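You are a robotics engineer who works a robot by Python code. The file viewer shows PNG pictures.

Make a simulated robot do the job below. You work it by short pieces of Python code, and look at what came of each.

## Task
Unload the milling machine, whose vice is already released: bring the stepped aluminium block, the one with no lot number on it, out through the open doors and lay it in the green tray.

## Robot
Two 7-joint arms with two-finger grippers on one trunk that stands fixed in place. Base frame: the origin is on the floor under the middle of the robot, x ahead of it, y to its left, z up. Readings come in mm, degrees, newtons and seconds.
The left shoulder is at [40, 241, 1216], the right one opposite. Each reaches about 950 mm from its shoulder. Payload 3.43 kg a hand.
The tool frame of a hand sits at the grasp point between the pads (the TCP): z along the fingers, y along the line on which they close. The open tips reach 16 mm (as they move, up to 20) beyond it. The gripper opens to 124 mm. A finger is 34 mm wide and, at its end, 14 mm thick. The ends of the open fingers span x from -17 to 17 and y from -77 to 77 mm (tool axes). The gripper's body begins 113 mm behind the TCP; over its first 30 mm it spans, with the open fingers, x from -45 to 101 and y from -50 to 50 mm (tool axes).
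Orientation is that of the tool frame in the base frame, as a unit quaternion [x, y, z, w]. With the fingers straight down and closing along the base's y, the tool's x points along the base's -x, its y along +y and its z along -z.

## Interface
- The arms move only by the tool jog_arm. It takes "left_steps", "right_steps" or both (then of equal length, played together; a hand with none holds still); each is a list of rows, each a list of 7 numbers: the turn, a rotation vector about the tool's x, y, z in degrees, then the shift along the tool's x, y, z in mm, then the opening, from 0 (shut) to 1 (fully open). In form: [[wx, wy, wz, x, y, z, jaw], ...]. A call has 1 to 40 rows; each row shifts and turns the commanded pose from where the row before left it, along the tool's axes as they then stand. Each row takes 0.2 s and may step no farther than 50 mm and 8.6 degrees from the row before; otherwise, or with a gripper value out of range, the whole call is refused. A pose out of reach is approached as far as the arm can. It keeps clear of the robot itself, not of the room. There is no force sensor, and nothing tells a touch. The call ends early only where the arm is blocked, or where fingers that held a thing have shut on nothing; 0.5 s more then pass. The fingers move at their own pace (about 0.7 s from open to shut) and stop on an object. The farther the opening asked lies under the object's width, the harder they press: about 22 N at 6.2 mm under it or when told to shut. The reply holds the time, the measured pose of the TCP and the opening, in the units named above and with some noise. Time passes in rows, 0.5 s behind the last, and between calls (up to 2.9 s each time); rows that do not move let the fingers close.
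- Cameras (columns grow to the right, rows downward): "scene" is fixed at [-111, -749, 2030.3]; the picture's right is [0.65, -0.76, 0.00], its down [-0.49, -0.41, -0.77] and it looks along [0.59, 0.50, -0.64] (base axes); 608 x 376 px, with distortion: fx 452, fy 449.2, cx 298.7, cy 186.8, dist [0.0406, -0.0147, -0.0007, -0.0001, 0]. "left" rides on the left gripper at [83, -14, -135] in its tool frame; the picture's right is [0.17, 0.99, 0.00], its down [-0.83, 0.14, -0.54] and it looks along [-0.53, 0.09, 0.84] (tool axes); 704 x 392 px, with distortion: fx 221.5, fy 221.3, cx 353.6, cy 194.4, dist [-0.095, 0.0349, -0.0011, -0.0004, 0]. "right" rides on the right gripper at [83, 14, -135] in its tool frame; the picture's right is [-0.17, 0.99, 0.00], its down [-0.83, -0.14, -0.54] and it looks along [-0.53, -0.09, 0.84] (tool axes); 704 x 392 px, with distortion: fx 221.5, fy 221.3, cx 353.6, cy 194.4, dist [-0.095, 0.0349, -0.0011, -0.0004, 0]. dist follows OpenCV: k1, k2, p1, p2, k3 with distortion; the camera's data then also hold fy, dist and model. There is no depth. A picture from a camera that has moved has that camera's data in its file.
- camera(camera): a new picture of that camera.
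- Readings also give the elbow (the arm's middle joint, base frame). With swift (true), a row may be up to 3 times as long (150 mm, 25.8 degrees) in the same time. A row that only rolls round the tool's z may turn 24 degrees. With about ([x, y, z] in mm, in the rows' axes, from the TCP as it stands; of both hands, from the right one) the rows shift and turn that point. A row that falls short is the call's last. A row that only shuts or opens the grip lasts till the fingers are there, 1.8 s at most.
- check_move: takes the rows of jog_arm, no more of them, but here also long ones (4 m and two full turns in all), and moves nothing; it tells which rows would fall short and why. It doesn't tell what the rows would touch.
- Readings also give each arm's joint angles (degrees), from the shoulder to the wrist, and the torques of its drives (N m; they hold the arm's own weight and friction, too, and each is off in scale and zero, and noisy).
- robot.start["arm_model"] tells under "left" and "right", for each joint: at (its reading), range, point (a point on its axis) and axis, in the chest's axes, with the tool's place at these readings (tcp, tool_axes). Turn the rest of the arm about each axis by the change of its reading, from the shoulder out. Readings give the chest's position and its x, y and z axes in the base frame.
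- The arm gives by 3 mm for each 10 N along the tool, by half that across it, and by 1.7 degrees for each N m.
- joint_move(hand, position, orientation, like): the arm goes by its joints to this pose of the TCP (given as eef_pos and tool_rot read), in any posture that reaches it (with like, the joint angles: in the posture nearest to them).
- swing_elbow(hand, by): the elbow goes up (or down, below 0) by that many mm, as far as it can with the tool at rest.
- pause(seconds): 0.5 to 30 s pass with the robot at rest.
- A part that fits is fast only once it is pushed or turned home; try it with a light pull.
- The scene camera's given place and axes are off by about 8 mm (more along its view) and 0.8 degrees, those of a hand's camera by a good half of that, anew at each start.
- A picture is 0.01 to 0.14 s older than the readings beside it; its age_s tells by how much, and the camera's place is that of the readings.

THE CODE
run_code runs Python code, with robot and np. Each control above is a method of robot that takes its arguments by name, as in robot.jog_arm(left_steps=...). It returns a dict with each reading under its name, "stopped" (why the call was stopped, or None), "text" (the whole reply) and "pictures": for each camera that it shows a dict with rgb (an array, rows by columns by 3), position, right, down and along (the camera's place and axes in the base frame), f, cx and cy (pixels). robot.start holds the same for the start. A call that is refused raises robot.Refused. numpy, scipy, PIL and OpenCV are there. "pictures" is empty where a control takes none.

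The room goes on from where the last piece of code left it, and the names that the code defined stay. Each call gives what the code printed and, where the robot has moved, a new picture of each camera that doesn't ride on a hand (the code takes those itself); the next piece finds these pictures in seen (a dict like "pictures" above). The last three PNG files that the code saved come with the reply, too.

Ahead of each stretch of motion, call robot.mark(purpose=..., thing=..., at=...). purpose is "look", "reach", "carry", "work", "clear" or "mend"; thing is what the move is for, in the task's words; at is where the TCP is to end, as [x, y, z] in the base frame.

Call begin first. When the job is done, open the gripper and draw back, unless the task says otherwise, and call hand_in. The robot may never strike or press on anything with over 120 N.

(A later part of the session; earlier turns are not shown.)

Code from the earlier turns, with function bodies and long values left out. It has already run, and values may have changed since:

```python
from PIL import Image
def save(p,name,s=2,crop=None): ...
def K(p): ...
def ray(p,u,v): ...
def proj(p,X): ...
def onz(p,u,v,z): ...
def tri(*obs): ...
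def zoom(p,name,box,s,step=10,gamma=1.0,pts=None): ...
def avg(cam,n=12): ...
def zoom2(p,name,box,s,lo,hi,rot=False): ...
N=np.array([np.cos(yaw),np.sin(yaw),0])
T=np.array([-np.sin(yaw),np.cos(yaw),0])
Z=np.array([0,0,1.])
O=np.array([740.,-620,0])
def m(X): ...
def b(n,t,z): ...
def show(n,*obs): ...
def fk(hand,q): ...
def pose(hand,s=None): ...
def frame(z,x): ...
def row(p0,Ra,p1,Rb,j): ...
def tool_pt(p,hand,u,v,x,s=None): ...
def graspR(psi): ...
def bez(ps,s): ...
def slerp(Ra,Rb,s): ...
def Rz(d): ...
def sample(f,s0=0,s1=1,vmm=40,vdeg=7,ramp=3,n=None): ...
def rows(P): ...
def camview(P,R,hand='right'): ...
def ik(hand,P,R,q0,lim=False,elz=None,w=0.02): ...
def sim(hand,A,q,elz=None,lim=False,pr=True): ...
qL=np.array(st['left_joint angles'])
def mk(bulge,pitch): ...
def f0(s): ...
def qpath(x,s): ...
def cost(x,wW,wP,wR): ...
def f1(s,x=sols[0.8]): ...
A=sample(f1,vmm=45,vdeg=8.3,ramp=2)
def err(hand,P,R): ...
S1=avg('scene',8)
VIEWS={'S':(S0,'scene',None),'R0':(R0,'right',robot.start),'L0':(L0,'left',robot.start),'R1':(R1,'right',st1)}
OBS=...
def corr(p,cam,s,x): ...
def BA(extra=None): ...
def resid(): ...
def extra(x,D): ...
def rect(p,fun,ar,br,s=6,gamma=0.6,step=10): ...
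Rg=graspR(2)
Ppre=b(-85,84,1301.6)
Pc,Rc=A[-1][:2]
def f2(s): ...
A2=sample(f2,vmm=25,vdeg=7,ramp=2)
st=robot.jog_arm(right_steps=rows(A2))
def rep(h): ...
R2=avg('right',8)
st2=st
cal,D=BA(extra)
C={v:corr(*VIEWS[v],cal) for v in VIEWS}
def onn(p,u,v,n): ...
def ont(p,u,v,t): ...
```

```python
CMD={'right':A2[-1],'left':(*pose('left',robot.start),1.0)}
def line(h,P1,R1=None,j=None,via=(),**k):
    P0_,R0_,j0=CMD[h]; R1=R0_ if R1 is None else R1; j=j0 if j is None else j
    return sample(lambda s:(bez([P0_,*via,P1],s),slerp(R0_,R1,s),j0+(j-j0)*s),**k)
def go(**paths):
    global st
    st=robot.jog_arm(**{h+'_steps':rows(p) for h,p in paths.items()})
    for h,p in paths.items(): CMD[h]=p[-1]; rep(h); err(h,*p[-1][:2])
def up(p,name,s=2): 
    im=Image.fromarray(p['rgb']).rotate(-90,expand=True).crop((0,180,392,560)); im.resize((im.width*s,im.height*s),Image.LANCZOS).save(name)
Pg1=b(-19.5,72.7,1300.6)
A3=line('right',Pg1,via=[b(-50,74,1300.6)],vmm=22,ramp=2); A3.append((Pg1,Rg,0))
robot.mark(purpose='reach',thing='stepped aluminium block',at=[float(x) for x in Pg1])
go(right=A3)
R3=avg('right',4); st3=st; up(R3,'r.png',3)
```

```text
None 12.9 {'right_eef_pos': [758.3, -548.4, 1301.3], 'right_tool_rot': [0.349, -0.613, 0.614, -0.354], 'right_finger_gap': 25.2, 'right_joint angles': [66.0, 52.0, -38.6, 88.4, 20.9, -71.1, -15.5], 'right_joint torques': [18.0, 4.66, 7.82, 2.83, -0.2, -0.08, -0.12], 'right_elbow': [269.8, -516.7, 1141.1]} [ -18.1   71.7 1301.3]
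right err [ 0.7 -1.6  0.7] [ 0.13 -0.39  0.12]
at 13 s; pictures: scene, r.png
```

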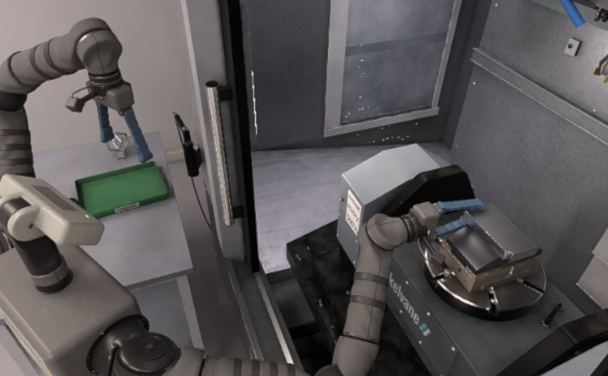

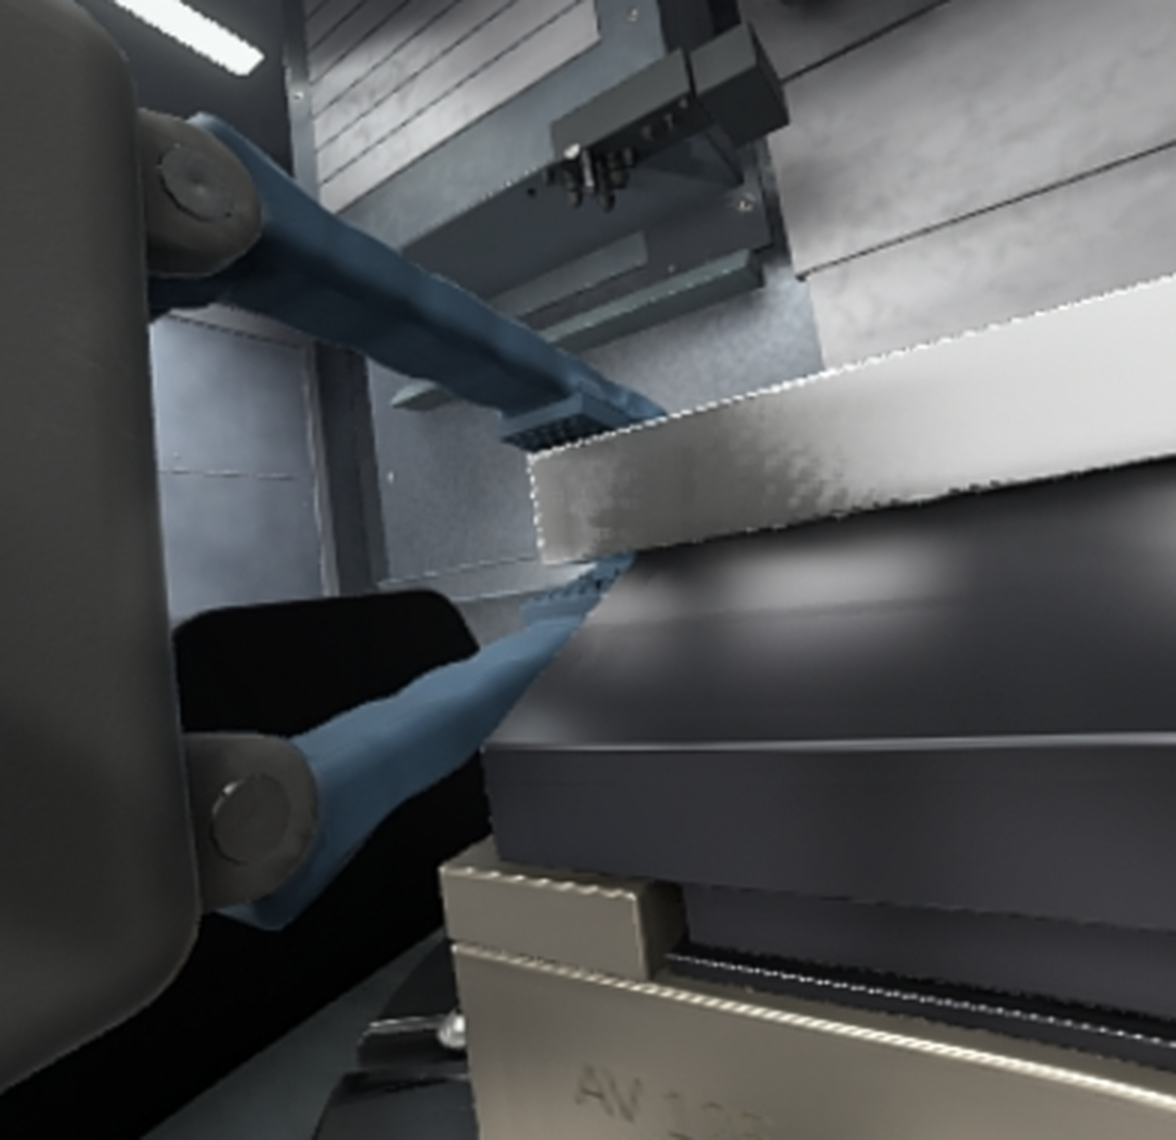

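```python
Pg2=b(-19.3,112,1300.6)
robot.mark(purpose='work',thing='stepped aluminium block',at=[float(x) for x in Pg2])
go(right=line('right',Pg2,vmm=12,ramp=2))
R4=avg('right',4); st4=st; up(R4,'r.png',3)
S4=avg('scene',6); zoom(S4,'s.png',(400,170,560,310),7,gamma=0.7)
def cc(p,cam): return corr(p,cam,None,cal)
rect(cc(R4,'right'),lambda t,z:b(-46.5,-t,z),(-140,30),(1265,1335),gamma=.8).save('r2.png')
```

```text
None 14.6 {'right_eef_pos': [775.8, -513.5, 1301.1], 'right_tool_rot': [-0.348, 0.615, -0.615, 0.35], 'right_finger_gap': 25.7, 'right_joint angles': [67.6, 46.8, -39.4, 86.5, 18.6, -74.2, -14.8], 'right_joint torques': [19.82, 1.23, 7.08, 4.25, 0.03, 0.81, -0.13], 'right_elbow': [293.3, -494.2, 1135.3]} [ -19.4  110.7 1301.1]
right err [-0.7 -1.1  0.5] [ 0.08 -0.14 -0.35]
at 15 s; pictures: scene, r.png, s.png, r2.png
```

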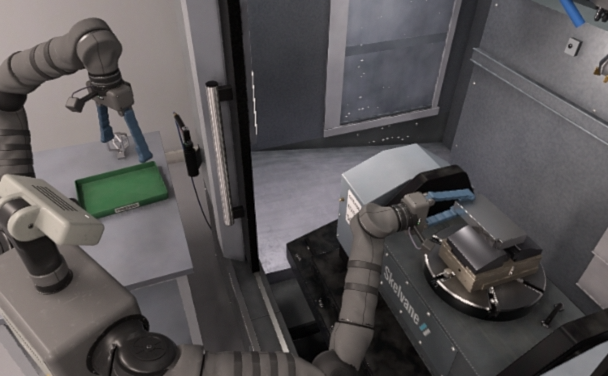

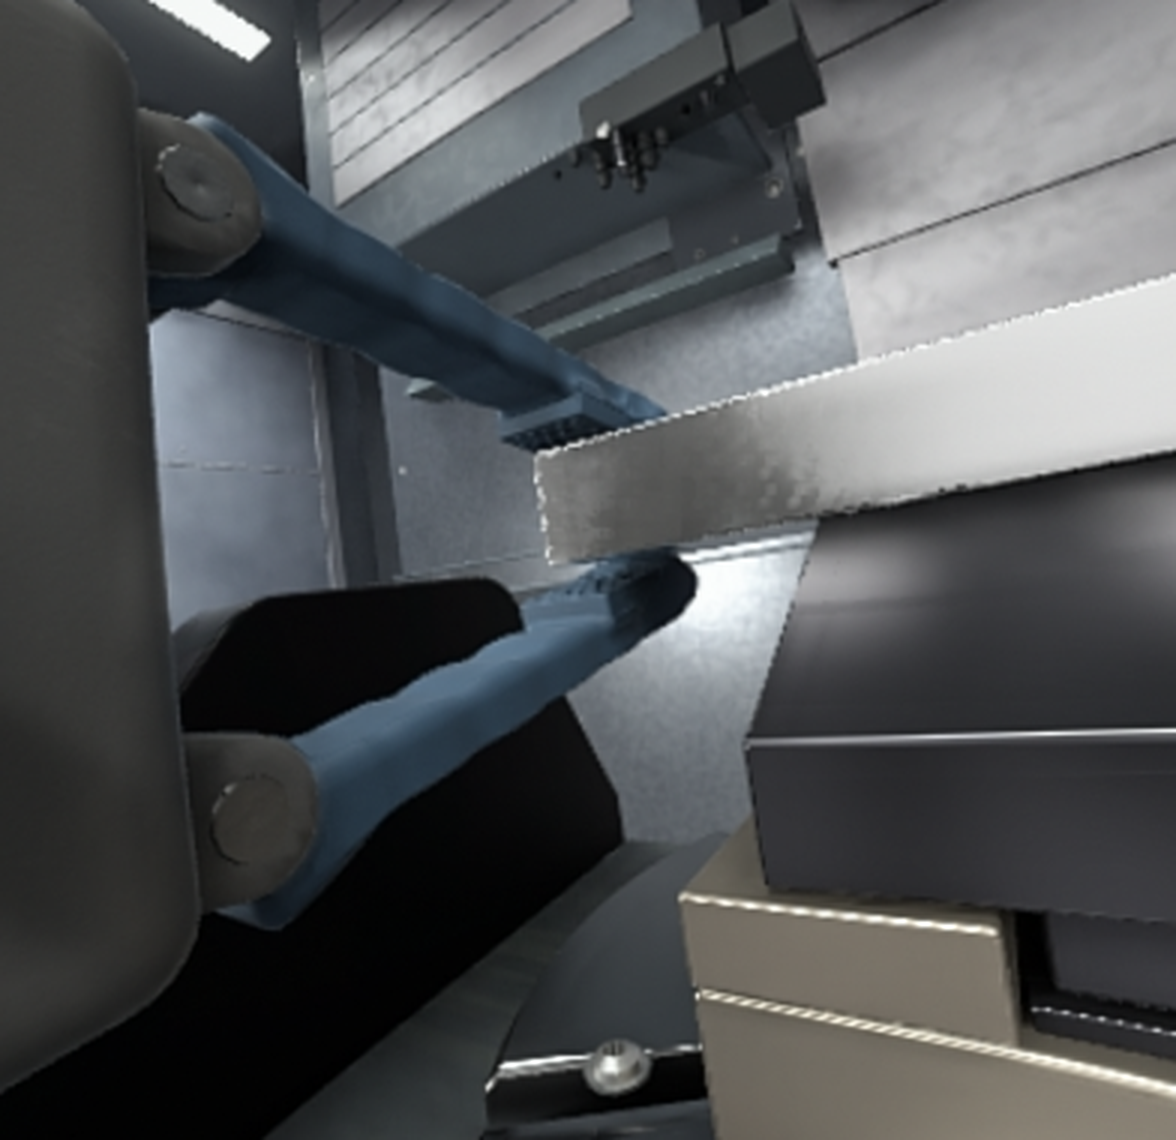

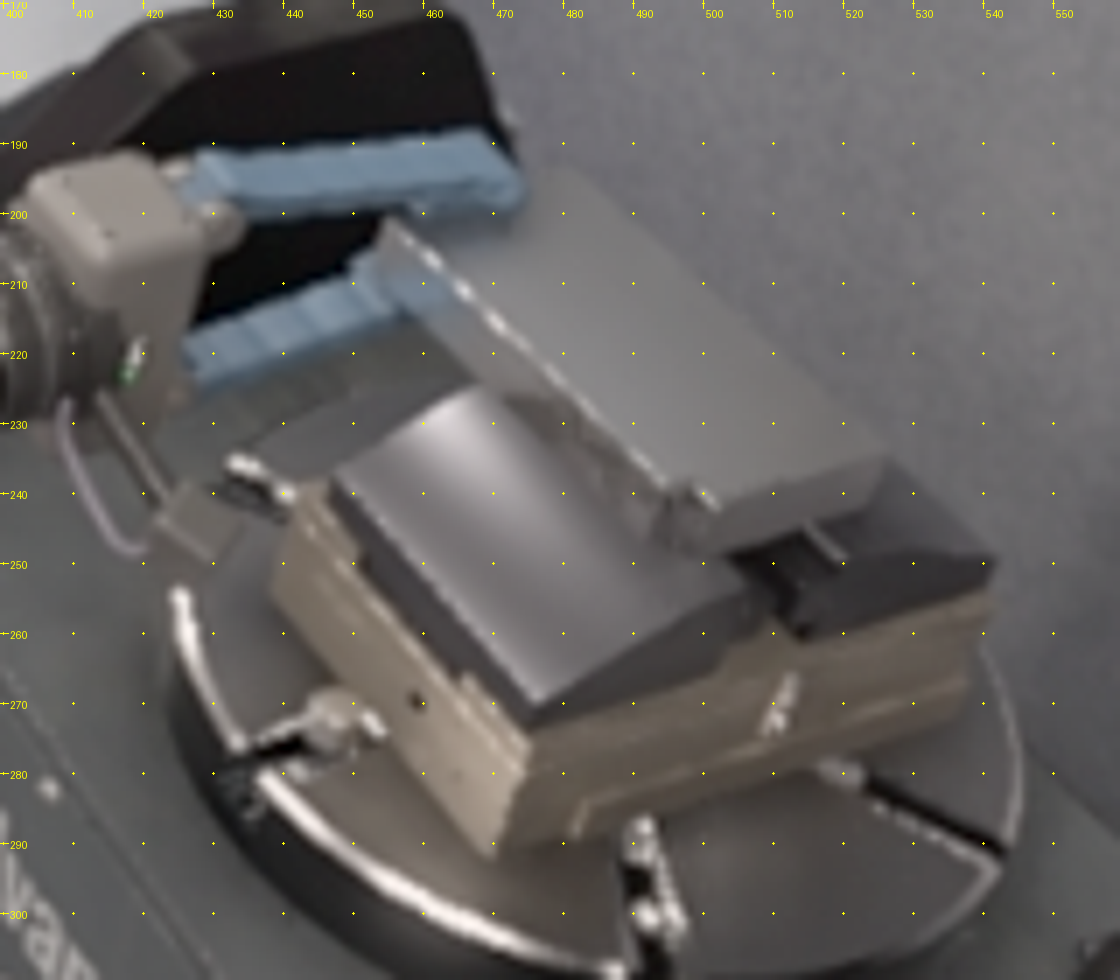

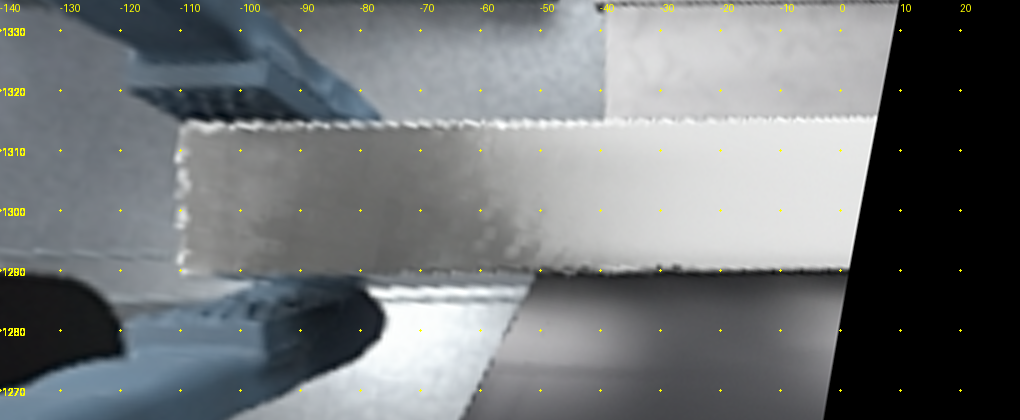

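```python
Pg3=b(-19.3,72.5,1300.6)
robot.mark(purpose='reach',thing='stepped aluminium block',at=[float(x) for x in Pg3])
jo=42/124; pre=[CMD['right']]; CMD['right']=(Pg2,Rg,jo)
go(right=pre+line('right',Pg3,vmm=18,ramp=1)+[(Pg3,Rg,0)])
R5=avg('right',4); st5=st; up(R5,'r.png',3)
S5=avg('scene',6); zoom(S5,'s.png',(400,170,560,310),7,gamma=0.7)
rect(cc(R5,'right'),lambda t,z:b(-46.5,-t,z),(-140,50),(1265,1335),gamma=.8).save('r2.png')
```

```text
None 17.2 {'right_eef_pos': [757.8, -548.2, 1302.1], 'right_tool_rot': [0.35, -0.614, 0.614, -0.352], 'right_finger_gap': 25.5, 'right_joint angles': [66.2, 52.4, -39.1, 88.6, 21.2, -71.2, -15.3], 'right_joint torques': [17.69, 4.77, 7.93, 2.88, -0.55, 0.07, -0.09], 'right_elbow': [268.1, -519.6, 1139.8]} [ -18.6   71.6 1302.1]
right err [ 0.2 -1.1  1.5] [ 0.08 -0.14  0.01]
at 17 s; pictures: scene, r.png, s.png, r2.png
```

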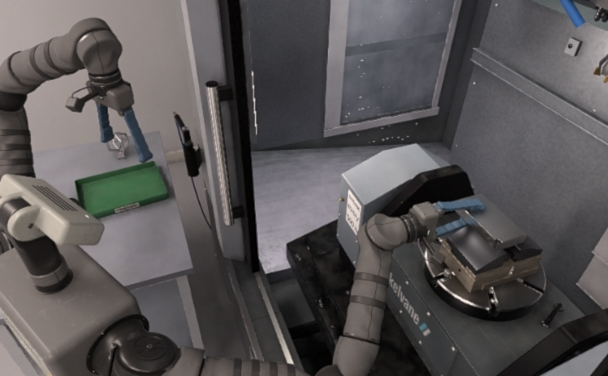

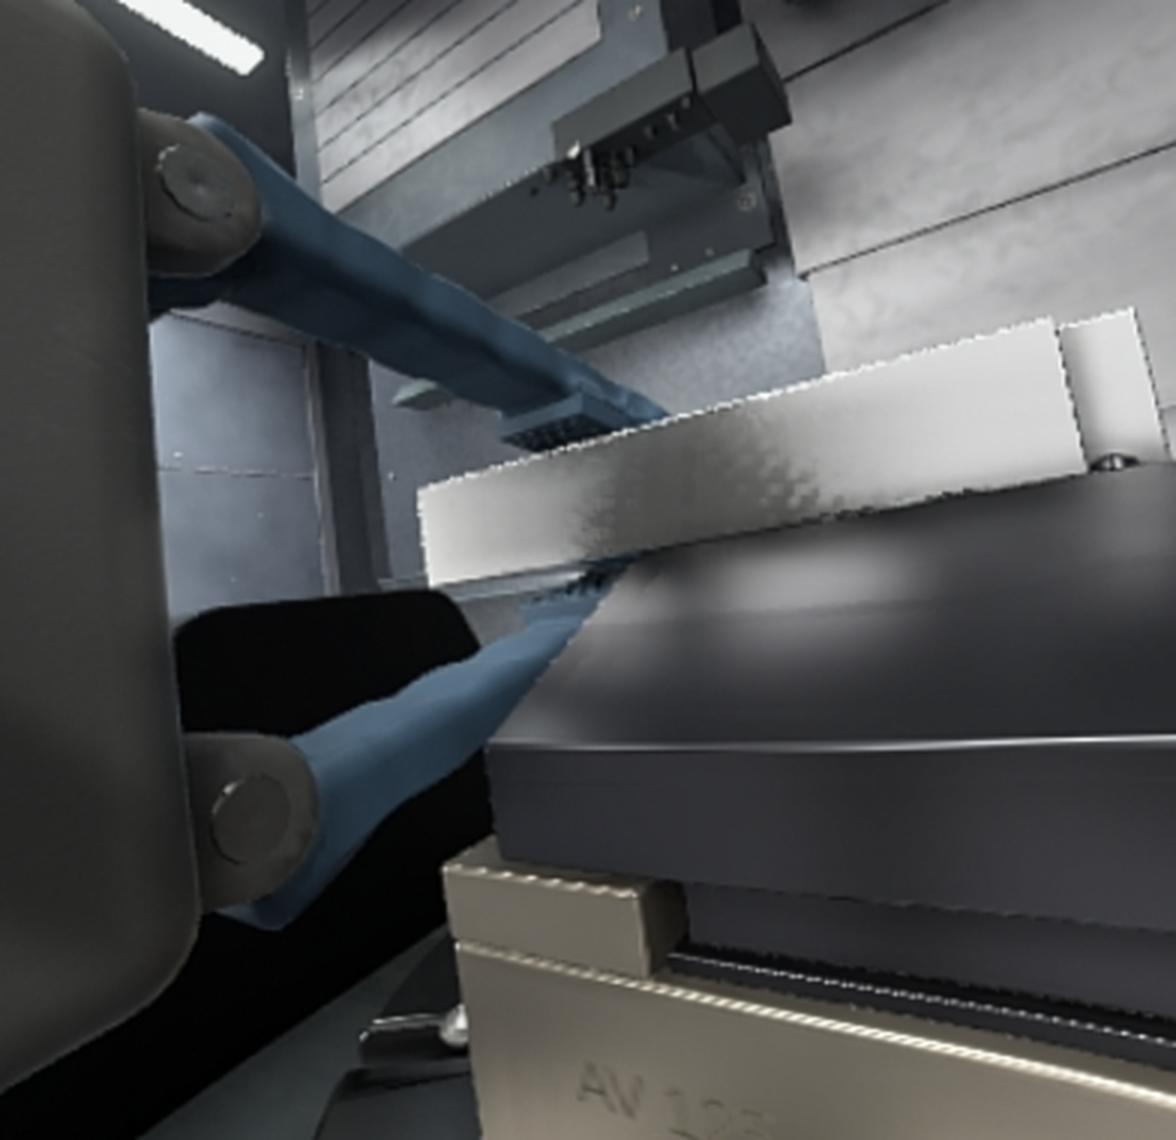

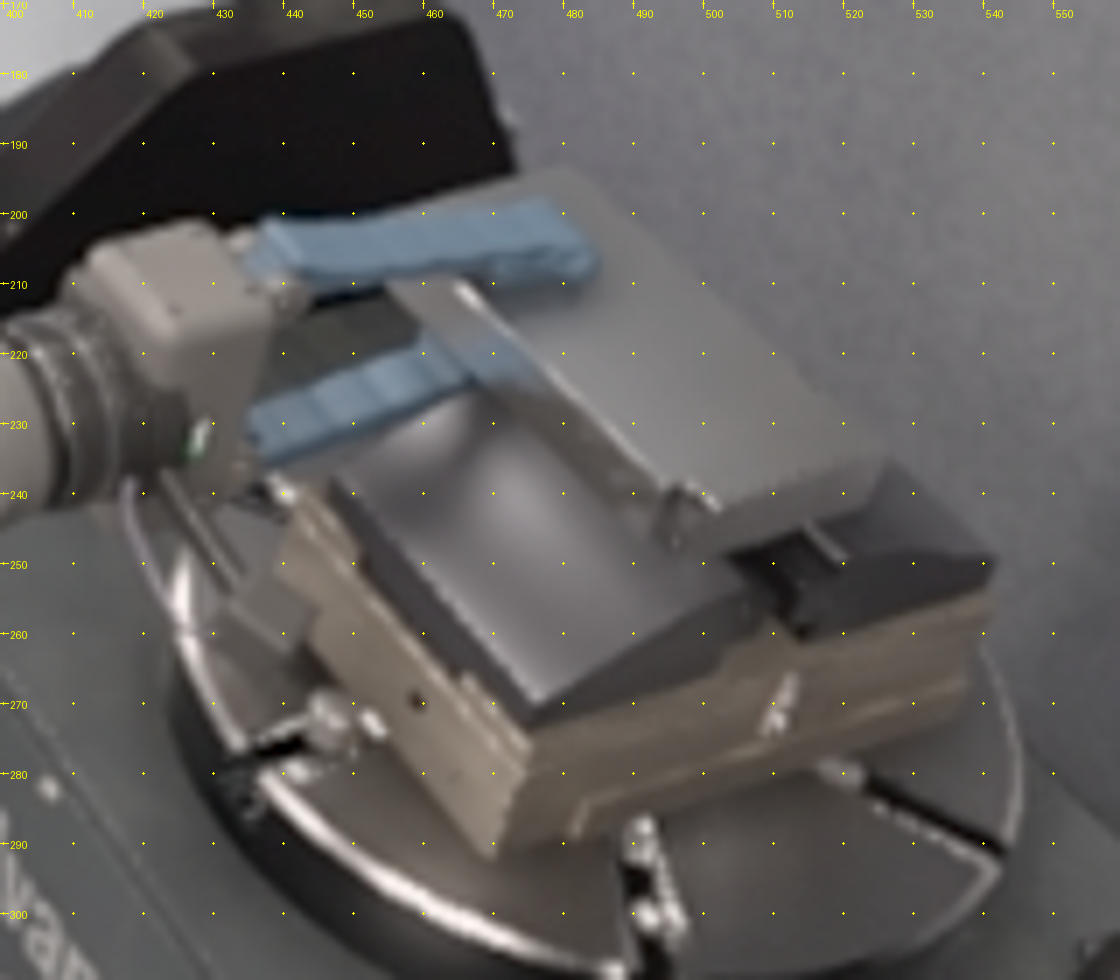

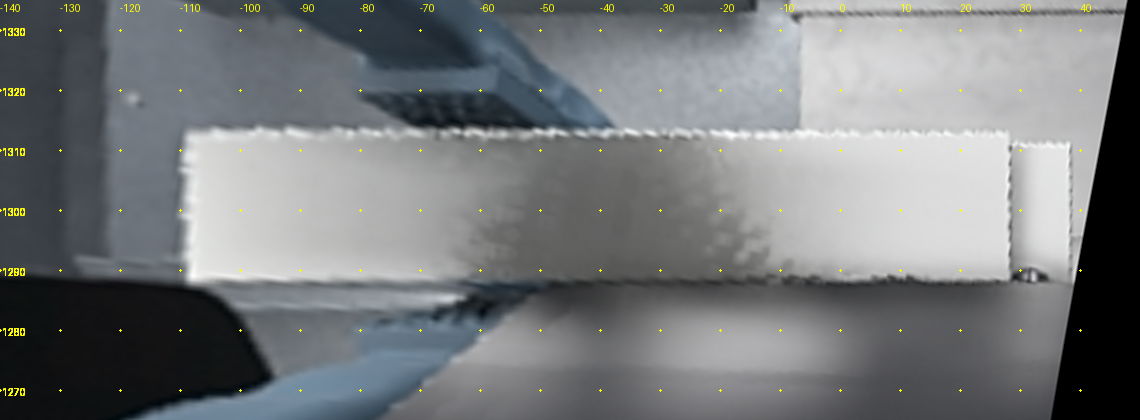

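```python
Pm,Rm=pose('right'); BC=Rm.T@(b(-9.4,35.0,1300.9)-Pm); yb=Rz(-0.4); RB=Rm.T@np.stack([yb@N,yb@T,Z],1); print(BC,RB.round(3))
zoom(S1,'s.png',(60,70,270,290),5,gamma=0.7)
def plan(Bh,hd,pr=True):
    Rh=Rz(hd+30.5)@Rg; Ph=np.array(Bh)-Rh@BC
    Pl=Pg3+60*Z; W0=Pl-245*Rg[:,2]; W1=Ph-245*Rh[:,2]
    def f(s):
        R=Rz((hd+30.5)*s)@Rg; W=bez([W0,np.r_[(W0*.35+W1*.65)[:2],W0[2]]+[-30,-70,0],W1],s); return W+245*R[:,2],R,0
    Pth=[CMD['right']]+[f(s) for s in np.linspace(0,1,9)]
    print('==',Bh,hd,robot.check_move(right_steps=rows(Pth))['text'])
    sim('right',Pth,np.array(st['right_joint angles']),lim=True,pr=pr)
    print([m(a[0]).round().tolist() for a in Pth])
    tb=(Rh@RB)[:,1]; RL=frame(-Z,tb); PL=np.array(Bh)-5*tb+9*Z
    RT=frame(-Z,Rz(157)@[1,0,0]); PT=np.array([450,705,835.])
    LP=[CMD['left'],(PL+80*Z,RL,1),(PL,RL,1),(PL+[0,100,0],RL,0),((PL+PT)/2+60*Z,RL,0),(PT+90*Z,RT,0),(PT,RT,0)]
    print(robot.check_move(left_steps=rows(LP))['text']); sim('left',LP,qL,lim=True,pr=pr)
    return f
f=plan((425,70,1130),68)
```

```text
[36.25319205  1.12571089 10.48062952] [[-0.028 -1.    -0.002]
 [ 0.001  0.002 -1.   ]
 [ 1.    -0.028  0.001]]
== (425, 70, 1130) 68 every row is in reach
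0 [ 758. -547. 1301.] [ 66.  52. -39.  89.  22. -71. -16.] 0.0 elbow [ 270. -519. 1141.]
1 [ 758. -547. 1361.] [ 73.  49. -37.  85.  26. -74. -23.] 0.0 elbow [ 289. -508. 1165.]
2 [ 733. -472. 1357.] [ 70.  54. -37.  98.  36. -73. -23.] 0.0 elbow [ 266. -527. 1159.]
3 [ 702. -392. 1346.] [ 67.  57. -37. 109.  42. -70. -23.] 0.0 elbow [ 247. -540. 1155.]
4 [ 664. -308. 1328.] [ 65.  59. -38. 119.  46. -65. -22.] 0.0 elbow [ 234. -548. 1150.]
5 [ 619. -224. 1303.] [ 62.  60. -39. 128.  47. -60. -22.] 0.0 elbow [ 229. -549. 1142.]
6 [ 568. -142. 1271.] [ 59.  58. -42. 136.  45. -54. -22.] 0.0 elbow [ 233. -542. 1126.]
7 [ 511.  -63. 1232.] [ 55.  54. -47. 141.  40. -49. -24.] 0.0 elbow [ 244. -526. 1100.]
8 [ 450.    9. 1185.] [ 51.  48. -54. 144.  34. -42. -30.] 0.0 elbow [ 254. -499. 1063.]
9 [ 387.   74. 1131.] [ 45.  42. -62. 143.  30. -34. -41.] 0.0 elbow [ 257. -466. 1020.]
[[-19.0, 72.0, 1301.0], [-19.0, 72.0, 1361.0], [-77.0, 127.0, 1357.0], [-142.0, 183.0, 1346.0], [-215.0, 238.0, 1328.0], [-295.0, 290.0, 1303.0], [-379.0, 338.0, 1271.0], [-467.0, 380.0, 1232.0], [-555.0, 414.0, 1185.0], [-641.0, 442.0, 1131.0]]
left hand would fall short: row 4, 5, 6 (row 4: joint 7 at its end (1 is at the shoulder); short by 162.0 mm and 0.0 degrees; another posture of the arm reaches the last pose)
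0 [ 307.  147. 1416.] [ 155.   33.  -99.   93.  -93.  148. -168.] 0.0 elbow [ 180.  415. 1506.]
1 [ 430.   68. 1219.] [ 137.   25. -108.  101.  -82.  106. -166.] 0.0 elbow [ 283.  369. 1459.]
2 [ 430.   68. 1139.] [ 132.   26. -112.  109.  -83.   94. -156.] 0.0 elbow [ 304.  374. 1434.]
3 [ 430.  168. 1139.] [ 134.   41. -115.  115.  -89.   99. -166.] 0.0 elbow [ 264.  457. 1410.]
4 [ 440.  387. 1047.] [ 147.   62. -147.  122. -105.   89. -172.] 46.6 elbow [ 167.  555. 1358.]
5 [450. 705. 925.] [ 121.   80. -147.   96. -137.   68. -172.] 159.3 elbow [ 124.  598. 1234.]
6 [450. 705. 835.] [ 109.   78. -147.   91. -132.   53. -172.] 126.7 elbow [ 135.  596. 1219.]
at 17 s; pictures: scene, s.png
```

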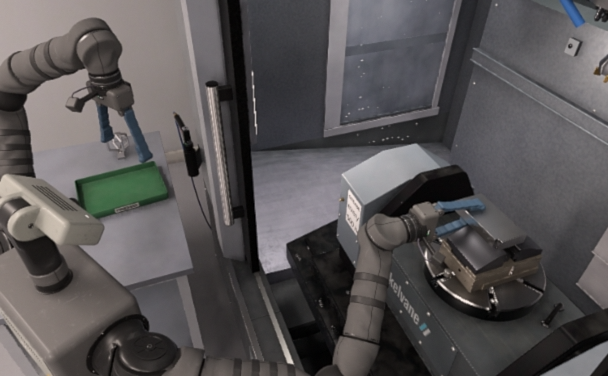

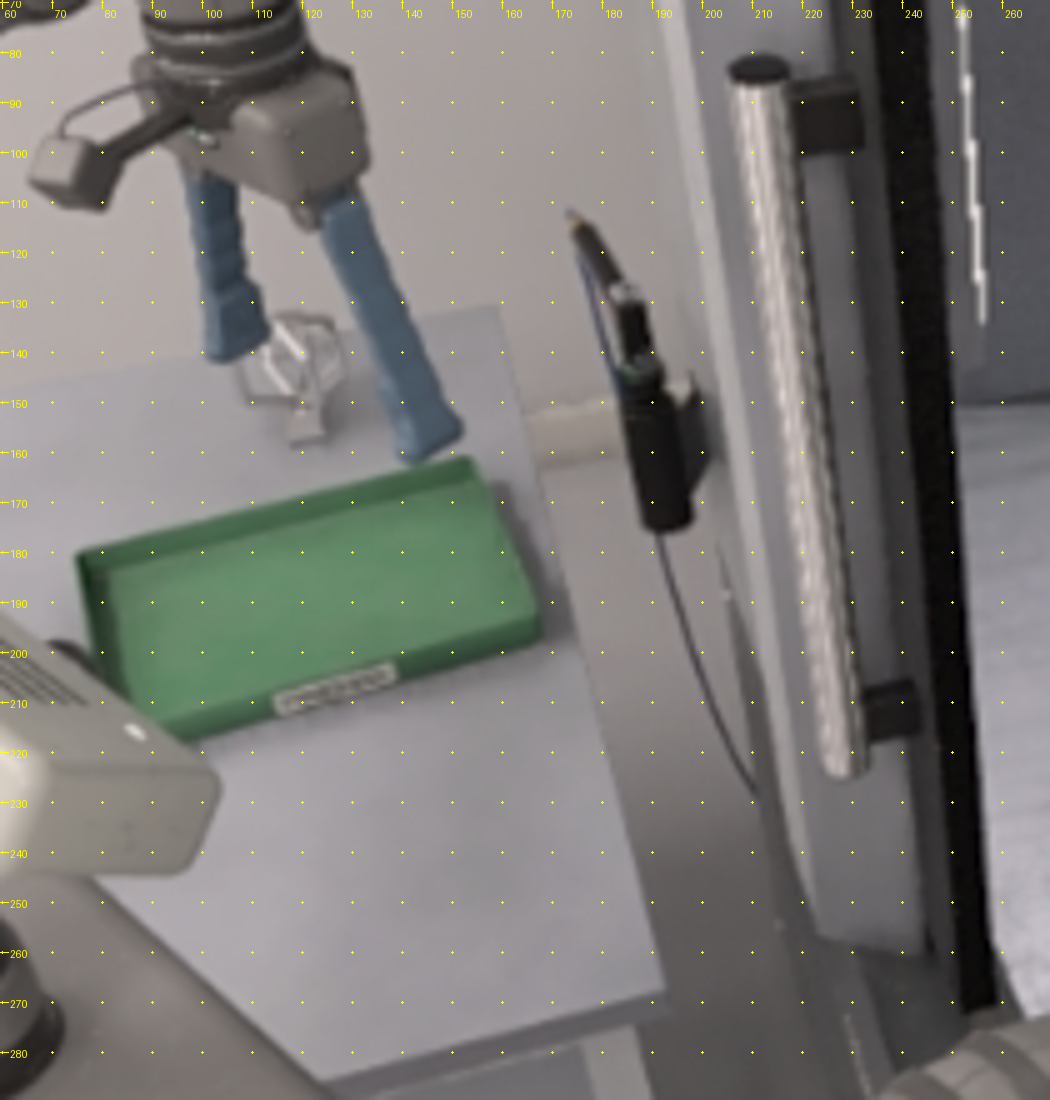

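```python
Pl=b(-25,76,1360)
robot.mark(purpose='carry',thing='stepped aluminium block',at=[float(x) for x in Pl])
go(right=line('right',Pl,via=[b(-19.3,74,1335)],vmm=18,ramp=2))
R6=avg('right',4); st6=st; up(R6,'r.png',3)
S6=avg('scene',6); zoom(S6,'s.png',(400,150,570,310),6,gamma=0.7)
rect(cc(R6,'right'),lambda t,z:b(-52.5,-t,z),(-140,50),(1315,1395),gamma=.8).save('r2.png')
show('gun tip',(C['S1'],173.5,111.5),(C['R0'],595,229))
show('gun base',(C['S1'],193,175),(C['R0'],521,187),(C['L0'],429,228))
show('wall corner',(C['S1'],224,257),(C['L0'],365,167))
show('handle top',(C['S1'],211.5,83),(C['R0'],547,323))
show('bench near',(C['S1'],192.5,267),(C['R0'],440,114),(C['L0'],363,133))
```

```text
None 18.8 {'right_eef_pos': [754.8, -542.0, 1358.5], 'right_tool_rot': [-0.351, 0.615, -0.612, 0.352], 'right_finger_gap': 25.5, 'right_joint angles': [73.0, 50.0, -38.0, 86.5, 26.6, -75.3, -20.9], 'right_joint torques': [25.65, 3.85, 10.45, 4.79, -2.19, 0.9, -0.39], 'right_elbow': [286.2, -508.7, 1167.5]} [ -24.2   75.6 1358.5]
right err [ 0.5 -0.7 -1.5] [0.25 0.05 0.12]
gun tip [ 837.4  764.7 1038.2] [-575.1 1263.4 1038.2] [1.3, 1.3]
gun base [775.5 612.1 808.7] [-556.7 1099.7  808.7] [1.1, 3.4, 2.3]
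wall corner [633.9 280.3 639.7] [-522.8  740.6  639.7] [3.2, 3.2]
handle top [ 619.2  198.6 1440.6] [-496.8  661.8 1440.6] [0.7, 0.7]
bench near [442.3 210.9 799.7] [-658.1  588.2  799.7] [0.5, 0.9, 0.6]
at 19 s; pictures: scene, r.png, s.png, r2.png
```

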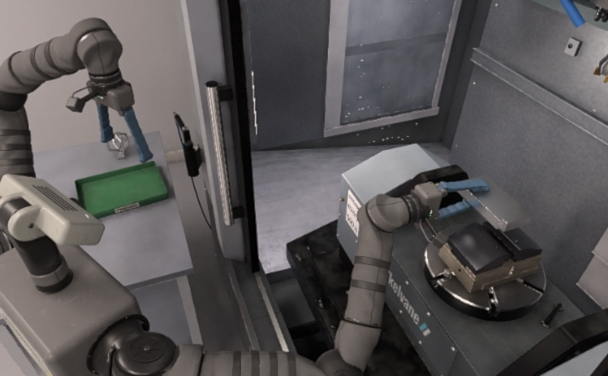

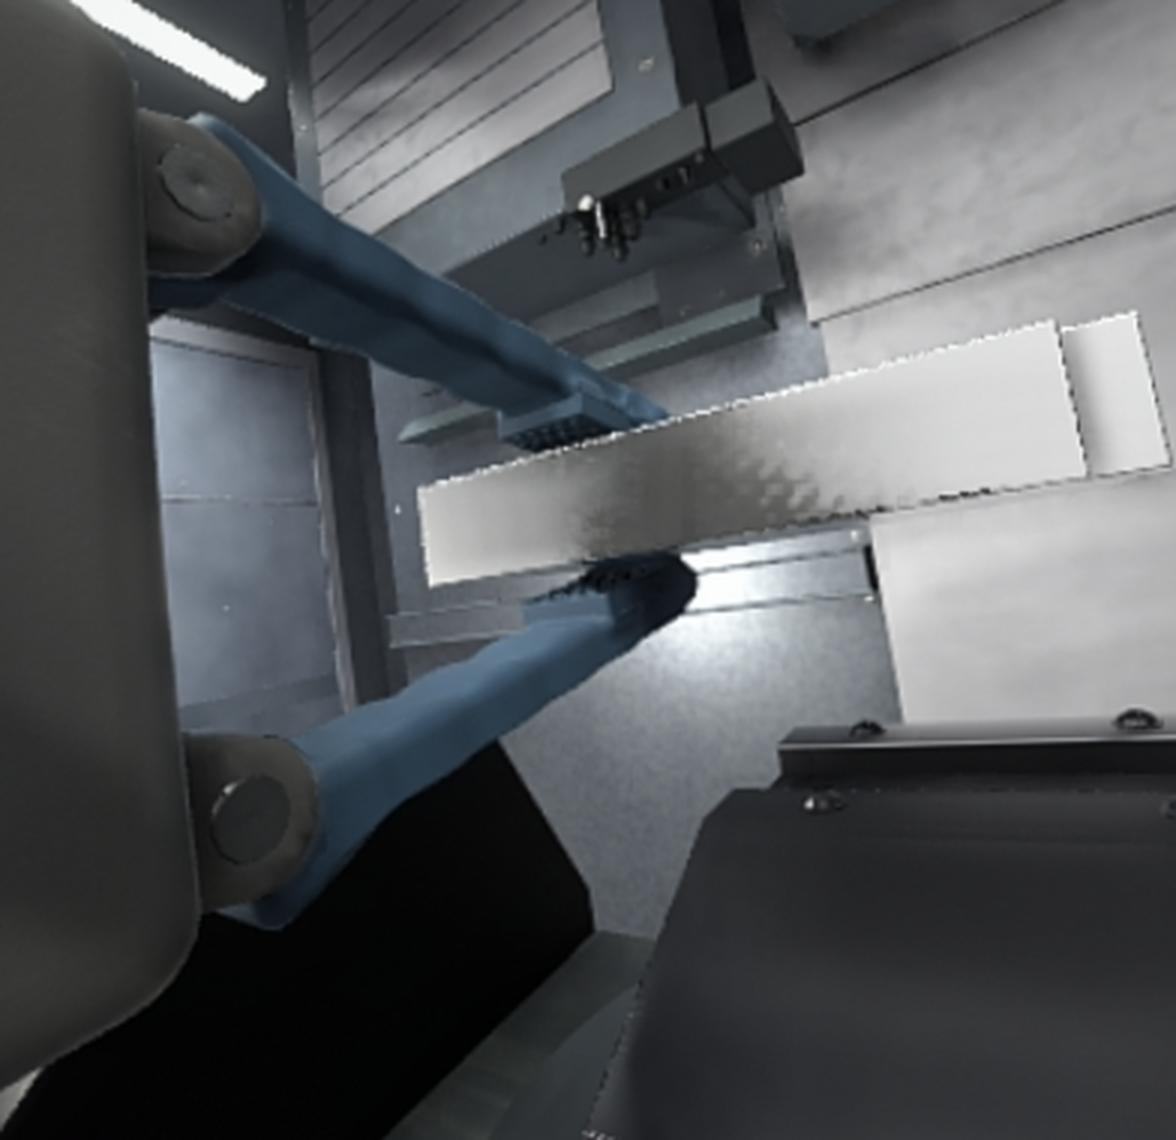

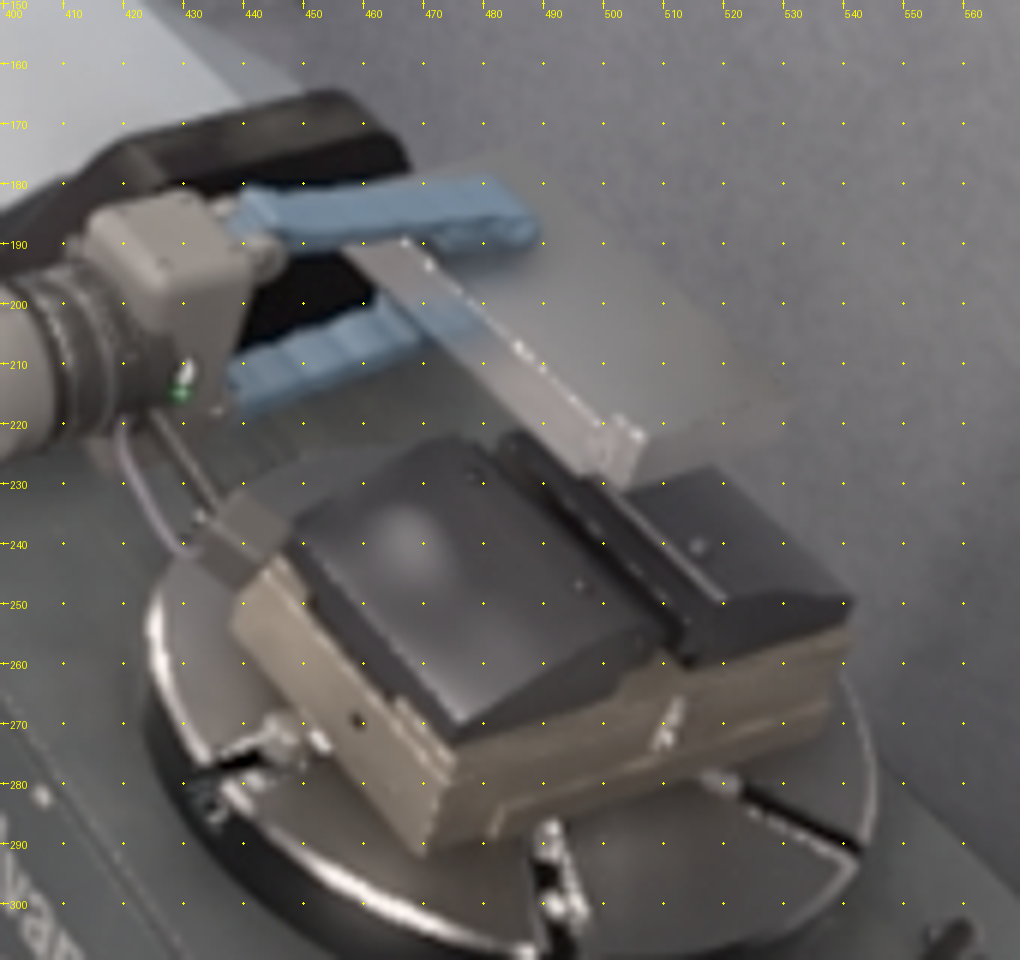

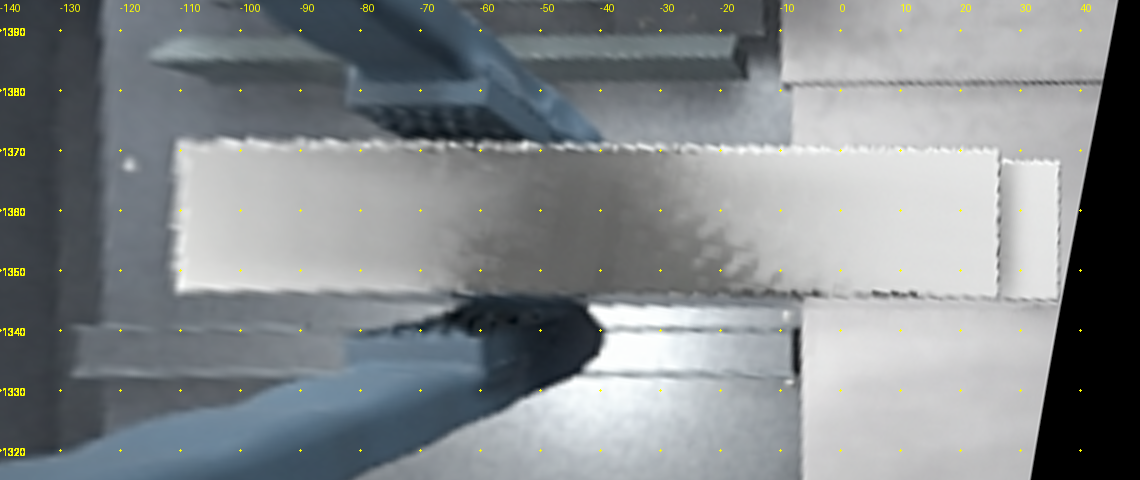

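```python
Bh=np.array([425,70,1120.]); hd=64
Rh=Rz(hd+30.5)@Rg; Ph=Bh-Rh@BC
W0=Pl-245*Rg[:,2]; W1=Ph-245*Rh[:,2]
def fR(s):
    R=Rz((hd+30.5)*s)@Rg; W=bez([W0,[385,-330,W0[2]],W1],s); return W+245*R[:,2],R,0
tb=(Rh@RB)[:,1]; RL=frame(-Z,-tb); PL=Bh-5*tb+9*Z; PLpre=PL+100*Z
pL0,RL0,_=CMD['left']
def fL(s): return bez([pL0,[PL[0]-10,PL[1]+40,1400],PLpre],s),slerp(RL0,RL,s),(124-14*s)/124
AR=sample(fR,vmm=36,vdeg=6,ramp=3); AL=sample(fL,vmm=30,vdeg=7,ramp=3,n=len(AR)-1)
rr,rl=np.array(rows(AR)),np.array(rows(AL)); print(len(rr),np.linalg.norm(rl[:,:3],axis=1).max(),np.linalg.norm(rl[:,3:6],axis=1).max(),rl[:,2].sum())
print(robot.check_move(right_steps=rows(AR),left_steps=rows(AL))['text'])
sim('right',AR[::3]+[AR[-1]],np.array(st['right_joint angles']),lim=True)
RT=frame(-Z,Rz(-23)@[1,0,0]); PT=np.array([462,735,835.])
LP=AL[::3]+[AL[-1],(PL,RL,1),(PL+[0,100,0],RL,0),((PL+PT)/2+60*Z,RL,0),(PT+90*Z,RT,0),(PT,RT,0)]
print(robot.check_move(left_steps=rows(LP))['text']); sim('left',LP,qL,lim=True)
print([m(a[0]).round().tolist() for a in AR[::2]])
```

```text
25 6.848224124504351 14.817379202851276 -150.66085023443307
right hand would fall short: row 21 (row 21: joint 4 at its end (1 is at the shoulder); short by 36.0 mm and 3.0 degrees; another posture of the arm reaches the last pose)
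0 [ 754. -541. 1360.] [ 73.  50. -38.  87.  27. -76. -21.] 0.0 elbow [ 288. -509. 1165.]
1 [ 742. -491. 1358.] [ 71.  53. -38.  95.  33. -74. -22.] 0.0 elbow [ 273. -521. 1161.]
2 [ 709. -392. 1344.] [ 68.  57. -38. 108.  42. -69. -23.] 0.0 elbow [ 250. -538. 1155.]
3 [ 667. -297. 1321.] [ 65.  59. -39. 119.  45. -64. -22.] 0.0 elbow [ 236. -546. 1149.]
4 [ 618. -209. 1291.] [ 61.  59. -41. 129.  44. -58. -21.] 0.0 elbow [ 231. -546. 1138.]
5 [ 563. -126. 1254.] [ 58.  57. -45. 136.  40. -53. -20.] 0.0 elbow [ 236. -538. 1119.]
6 [ 504.  -49. 1212.] [ 54.  53. -50. 142.  34. -49. -22.] 0.0 elbow [ 247. -519. 1089.]
7 [ 442.   22. 1165.] [ 48.  46. -57. 144.  27. -43. -27.] 3.5 elbow [ 255. -488. 1046.]
8 [ 393.   71. 1126.] [ 44.  41. -63. 144.  22. -39. -33.] 1.9 elbow [ 254. -460. 1010.]
9 [ 388.   76. 1121.] [ 43.  40. -63. 144.  21. -39. -34.] 1.2 elbow [ 253. -456. 1006.]
every row is in reach
0 [ 307.  147. 1416.] [ 155.   33.  -99.   93.  -93.  148. -168.] 0.0 elbow [ 180.  415. 1506.]
1 [ 322.  141. 1413.] [ 154.   32.  -99.   91.  -93.  147. -158.] 0.0 elbow [ 188.  408. 1507.]
2 [ 349.  131. 1403.] [ 152.   30. -100.   89.  -93.  144. -136.] 0.0 elbow [ 203.  396. 1505.]
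3 [ 372.  120. 1387.] [ 149.   28. -101.   88.  -91.  139. -114.] 0.0 elbow [ 218.  387. 1502.]
4 [ 391.  109. 1365.] [ 147.   27. -103.   89.  -89.  134.  -90.] 0.0 elbow [ 231.  380. 1496.]
5 [ 407.   99. 1338.] [ 145.   26. -104.   90.  -87.  128.  -65.] 0.0 elbow [ 244.  375. 1489.]
6 [ 418.   88. 1305.] [ 142.   26. -105.   93.  -85.  121.  -39.] 0.0 elbow [ 257.  372. 1481.]
7 [ 426.   77. 1266.] [ 140.   25. -106.   96.  -83.  114.  -13.] 0.0 elbow [ 269.  370. 1472.]
8 [ 429.   69. 1233.] [ 138.   25. -108.   99.  -82.  108.    7.] 0.0 elbow [ 280.  367. 1464.]
9 [ 430.   68. 1229.] [ 137.   25. -108.  100.  -82.  107.    9.] 0.0 elbow [ 281.  367. 1463.]
10 [ 430.   68. 1129.] [ 131.   26. -113.  110.  -83.   92.   21.] 0.0 elbow [ 306.  373. 1431.]
11 [ 430.  168. 1129.] [ 133.   40. -116.  115.  -89.   98.   11.] 0.0 elbow [ 266.  457. 1408.]
12 [ 446.  401. 1042.] [ 130.   71. -125.  112. -112.  107.  -21.] 0.0 elbow [ 163.  579. 1293.]
13 [462. 735. 925.] [ 112.   72. -134.   54.  -97.   90.  -72.] 0.0 elbow [ 175.  582. 1245.]
14 [462. 735. 835.] [  98.   67. -138.   48.  -79.   75.  -72.] 0.0 elbow [ 205.  569. 1215.]
[[-25.0, 76.0, 1360.0], [-42.0, 95.0, 1360.0], [-85.0, 139.0, 1355.0], [-136.0, 186.0, 1344.0], [-191.0, 229.0, 1330.0], [-246.0, 268.0, 1312.0], [-304.0, 303.0, 1291.0], [-362.0, 335.0, 1267.0], [-421.0, 364.0, 1241.0], [-480.0, 389.0, 1212.0], [-539.0, 412.0, 1181.0], [-598.0, 431.0, 1148.0], [-634.0, 442.0, 1126.0]]
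at 19 s; pictures: scene
```

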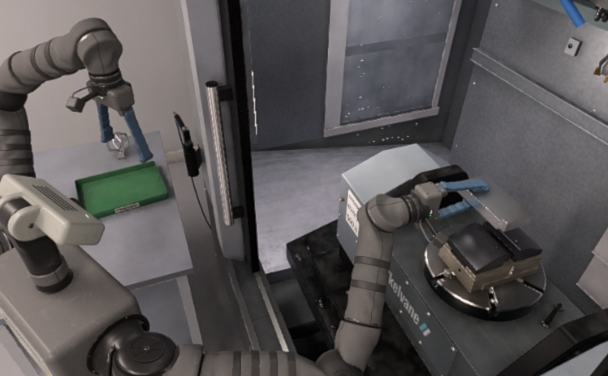

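```python
Bh=np.array([440,40,1090.]); hd=78
Rh=Rz(hd+30.5)@Rg; Ph=Bh-Rh@BC
W0=Pl-245*Rg[:,2]; W1=Ph-245*Rh[:,2]
def fR(s):
    R=Rz((hd+30.5)*s)@Rg; W=bez([W0,[400,-345,W0[2]+5],W1],s); return W+245*R[:,2],R,0
tb=(Rh@RB)[:,1]; RL=frame(-Z,-tb); PL=Bh-5*tb+9*Z; PLpre=PL+100*Z
AR=sample(fR,vmm=34,vdeg=6,ramp=3); AL=sample(fL,vmm=30,vdeg=7,ramp=3,n=len(AR)-1)
rr,rl=np.array(rows(AR)),np.array(rows(AL)); print(len(rr),np.linalg.norm(rl[:,:3],axis=1).max(),np.linalg.norm(rl[:,3:6],axis=1).max(),rl[:,2].sum())
print(robot.check_move(right_steps=rows(AR+[AR[-1],(Ph-90*Rh[:,2],Rh,.4)]),left_steps=rows(AL+[(PL,RL,.8),(PL,RL,.6)]))['text'])
sim('right',AR[::3]+[AR[-1]],np.array(st['right_joint angles']),lim=True)
LP=AL[::3]+[AL[-1],(PL,RL,1),(PL+[-20,100,0],RL,0),((PL+PT)/2+60*Z,RL,0),(PT+90*Z,RT,0),(PT,RT,0)]
print(robot.check_move(left_steps=rows(LP))['text'])
print([m(a[0]).round().tolist() for a in AR[::2]]); print([(l[0]-r[0]).round().tolist() for l,r in zip(AL[-12:],AR[-12:])])
```

```text
26 7.159170584998849 16.585602378077642 -164.66083961898534
every row is in reach
0 [ 754. -541. 1360.] [ 73.  50. -38.  87.  27. -76. -21.] 0.0 elbow [ 288. -509. 1165.]
1 [ 748. -495. 1359.] [ 72.  52. -38.  93.  33. -72. -23.] 0.0 elbow [ 276. -519. 1162.]
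2 [ 725. -400. 1347.] [ 68.  56. -38. 104.  42. -65. -27.] 0.0 elbow [ 255. -535. 1157.]
3 [ 690. -309. 1324.] [ 65.  59. -39. 113.  48. -56. -30.] 0.0 elbow [ 238. -545. 1150.]
4 [ 646. -225. 1294.] [ 62.  60. -41. 121.  50. -47. -33.] 0.0 elbow [ 227. -550. 1141.]
5 [ 594. -149. 1256.] [ 58.  60. -44. 127.  51. -37. -38.] 0.0 elbow [ 221. -550. 1127.]
6 [ 537.  -80. 1211.] [ 54.  59. -48. 132.  51. -27. -47.] 0.0 elbow [ 221. -543. 1107.]
7 [ 476.  -21. 1160.] [ 49.  56. -54. 134.  58. -19. -64.] 0.0 elbow [ 223. -531. 1082.]
8 [ 418.   26. 1107.] [  45.   52.  -60.  134.   83.  -14. -100.] 0.0 elbow [ 226. -514. 1052.]
9 [ 402.   37. 1091.] [  44.   51.  -62.  133.   93.  -14. -113.] 0.0 elbow [ 226. -508. 1042.]
every row is in reach
[[-25.0, 76.0, 1360.0], [-38.0, 95.0, 1360.0], [-73.0, 139.0, 1356.0], [-118.0, 186.0, 1347.0], [-167.0, 230.0, 1333.0], [-218.0, 268.0, 1315.0], [-271.0, 302.0, 1294.0], [-326.0, 332.0, 1269.0], [-381.0, 357.0, 1242.0], [-436.0, 378.0, 1211.0], [-491.0, 394.0, 1178.0], [-545.0, 407.0, 1141.0], [-591.0, 414.0, 1107.0], [-610.0, 416.0, 1091.0]]
[[-178.0, 225.0, 77.0], [-154.0, 197.0, 80.0], [-131.0, 170.0, 83.0], [-107.0, 144.0, 86.0], [-84.0, 119.0, 90.0], [-60.0, 95.0, 93.0], [-37.0, 72.0, 96.0], [-14.0, 51.0, 99.0], [9.0, 30.0, 103.0], [26.0, 16.0, 105.0], [37.0, 6.0, 107.0], [43.0, 2.0, 108.0]]
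at 19 s; pictures: scene
```

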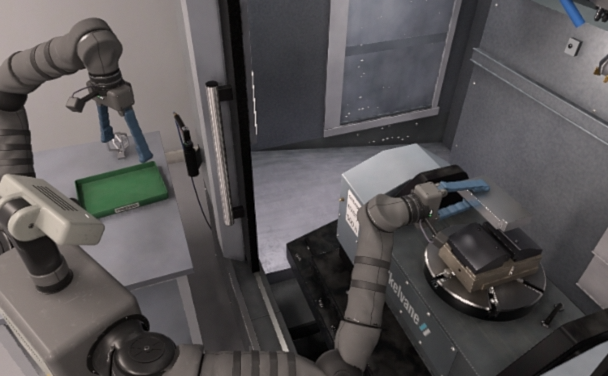

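```python
Bh=np.array([446,35,1090.]); hd=74
Rh=Rz(hd+30.5)@Rg; Ph=Bh-Rh@BC; W1=Ph-245*Rh[:,2]
tb=(Rh@RB)[:,1]; RL=frame(-Z,-tb); PL=Bh-5*tb+9*Z; PLpre=PL+85*Z
AR=sample(fR,vmm=34,vdeg=6,ramp=3); AL=sample(fL,vmm=30,vdeg=7,ramp=3,n=len(AR)-1)
t_=robot.check_move(right_steps=rows(AR+[AR[-1],(Ph-90*Rh[:,2],Rh,.4)]),left_steps=rows(AL+[(PL,RL,.8),(PL,RL,.6)]))['text']; print(t_)
assert t_.startswith('every row')
robot.mark(purpose='carry',thing='stepped aluminium block',at=[float(x) for x in Ph])
go(right=AR,left=AL)
R7=avg('right',6); L7=avg('left',6); S7=avg('scene',6); st7=st
up(R7,'r.png',3); zoom(L7,'l.png',(0,0,704,392),2,step=40); zoom(S7,'s.png',(90,90,290,330),4,step=20,gamma=.7)
```

```text
every row is in reach
None 24.8 {'right_eef_pos': [408.9, 35.2, 1088.7], 'right_tool_rot': [0.701, -0.1, 0.097, -0.7], 'right_finger_gap': 25.8, 'right_joint angles': [51.5, 53.4, -72.1, 134.6, 42.6, -6.8, -64.6], 'right_joint torques': [16.64, 1.79, 12.44, 5.87, -0.43, 2.31, -0.37], 'right_elbow': [235.7, -516.8, 1072.3]} [-603.6  417.8 1088.7]
right err [ 0.6  0.3 -2.4] [-0.05  0.25 -0.01]
None 24.8 {'left_eef_pos': [449.9, 35.4, 1184.4], 'left_tool_rot': [0.992, -0.125, -0.001, 0.001], 'left_finger_gap': 108.8, 'left_joint angles': [116.0, 22.2, -88.1, 98.0, -105.7, 121.0, 22.1], 'left_joint torques': [19.12, 0.85, 8.4, -3.75, 0.02, 0.04, -0.06], 'left_elbow': [356.8, 349.7, 1371.5]} [-567.7  437.6 1184.4]
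left err [-0.9  1.6  0.4] [-0.1   0.13  0.05]
at 25 s; pictures: scene, r.png, l.png, s.png
```

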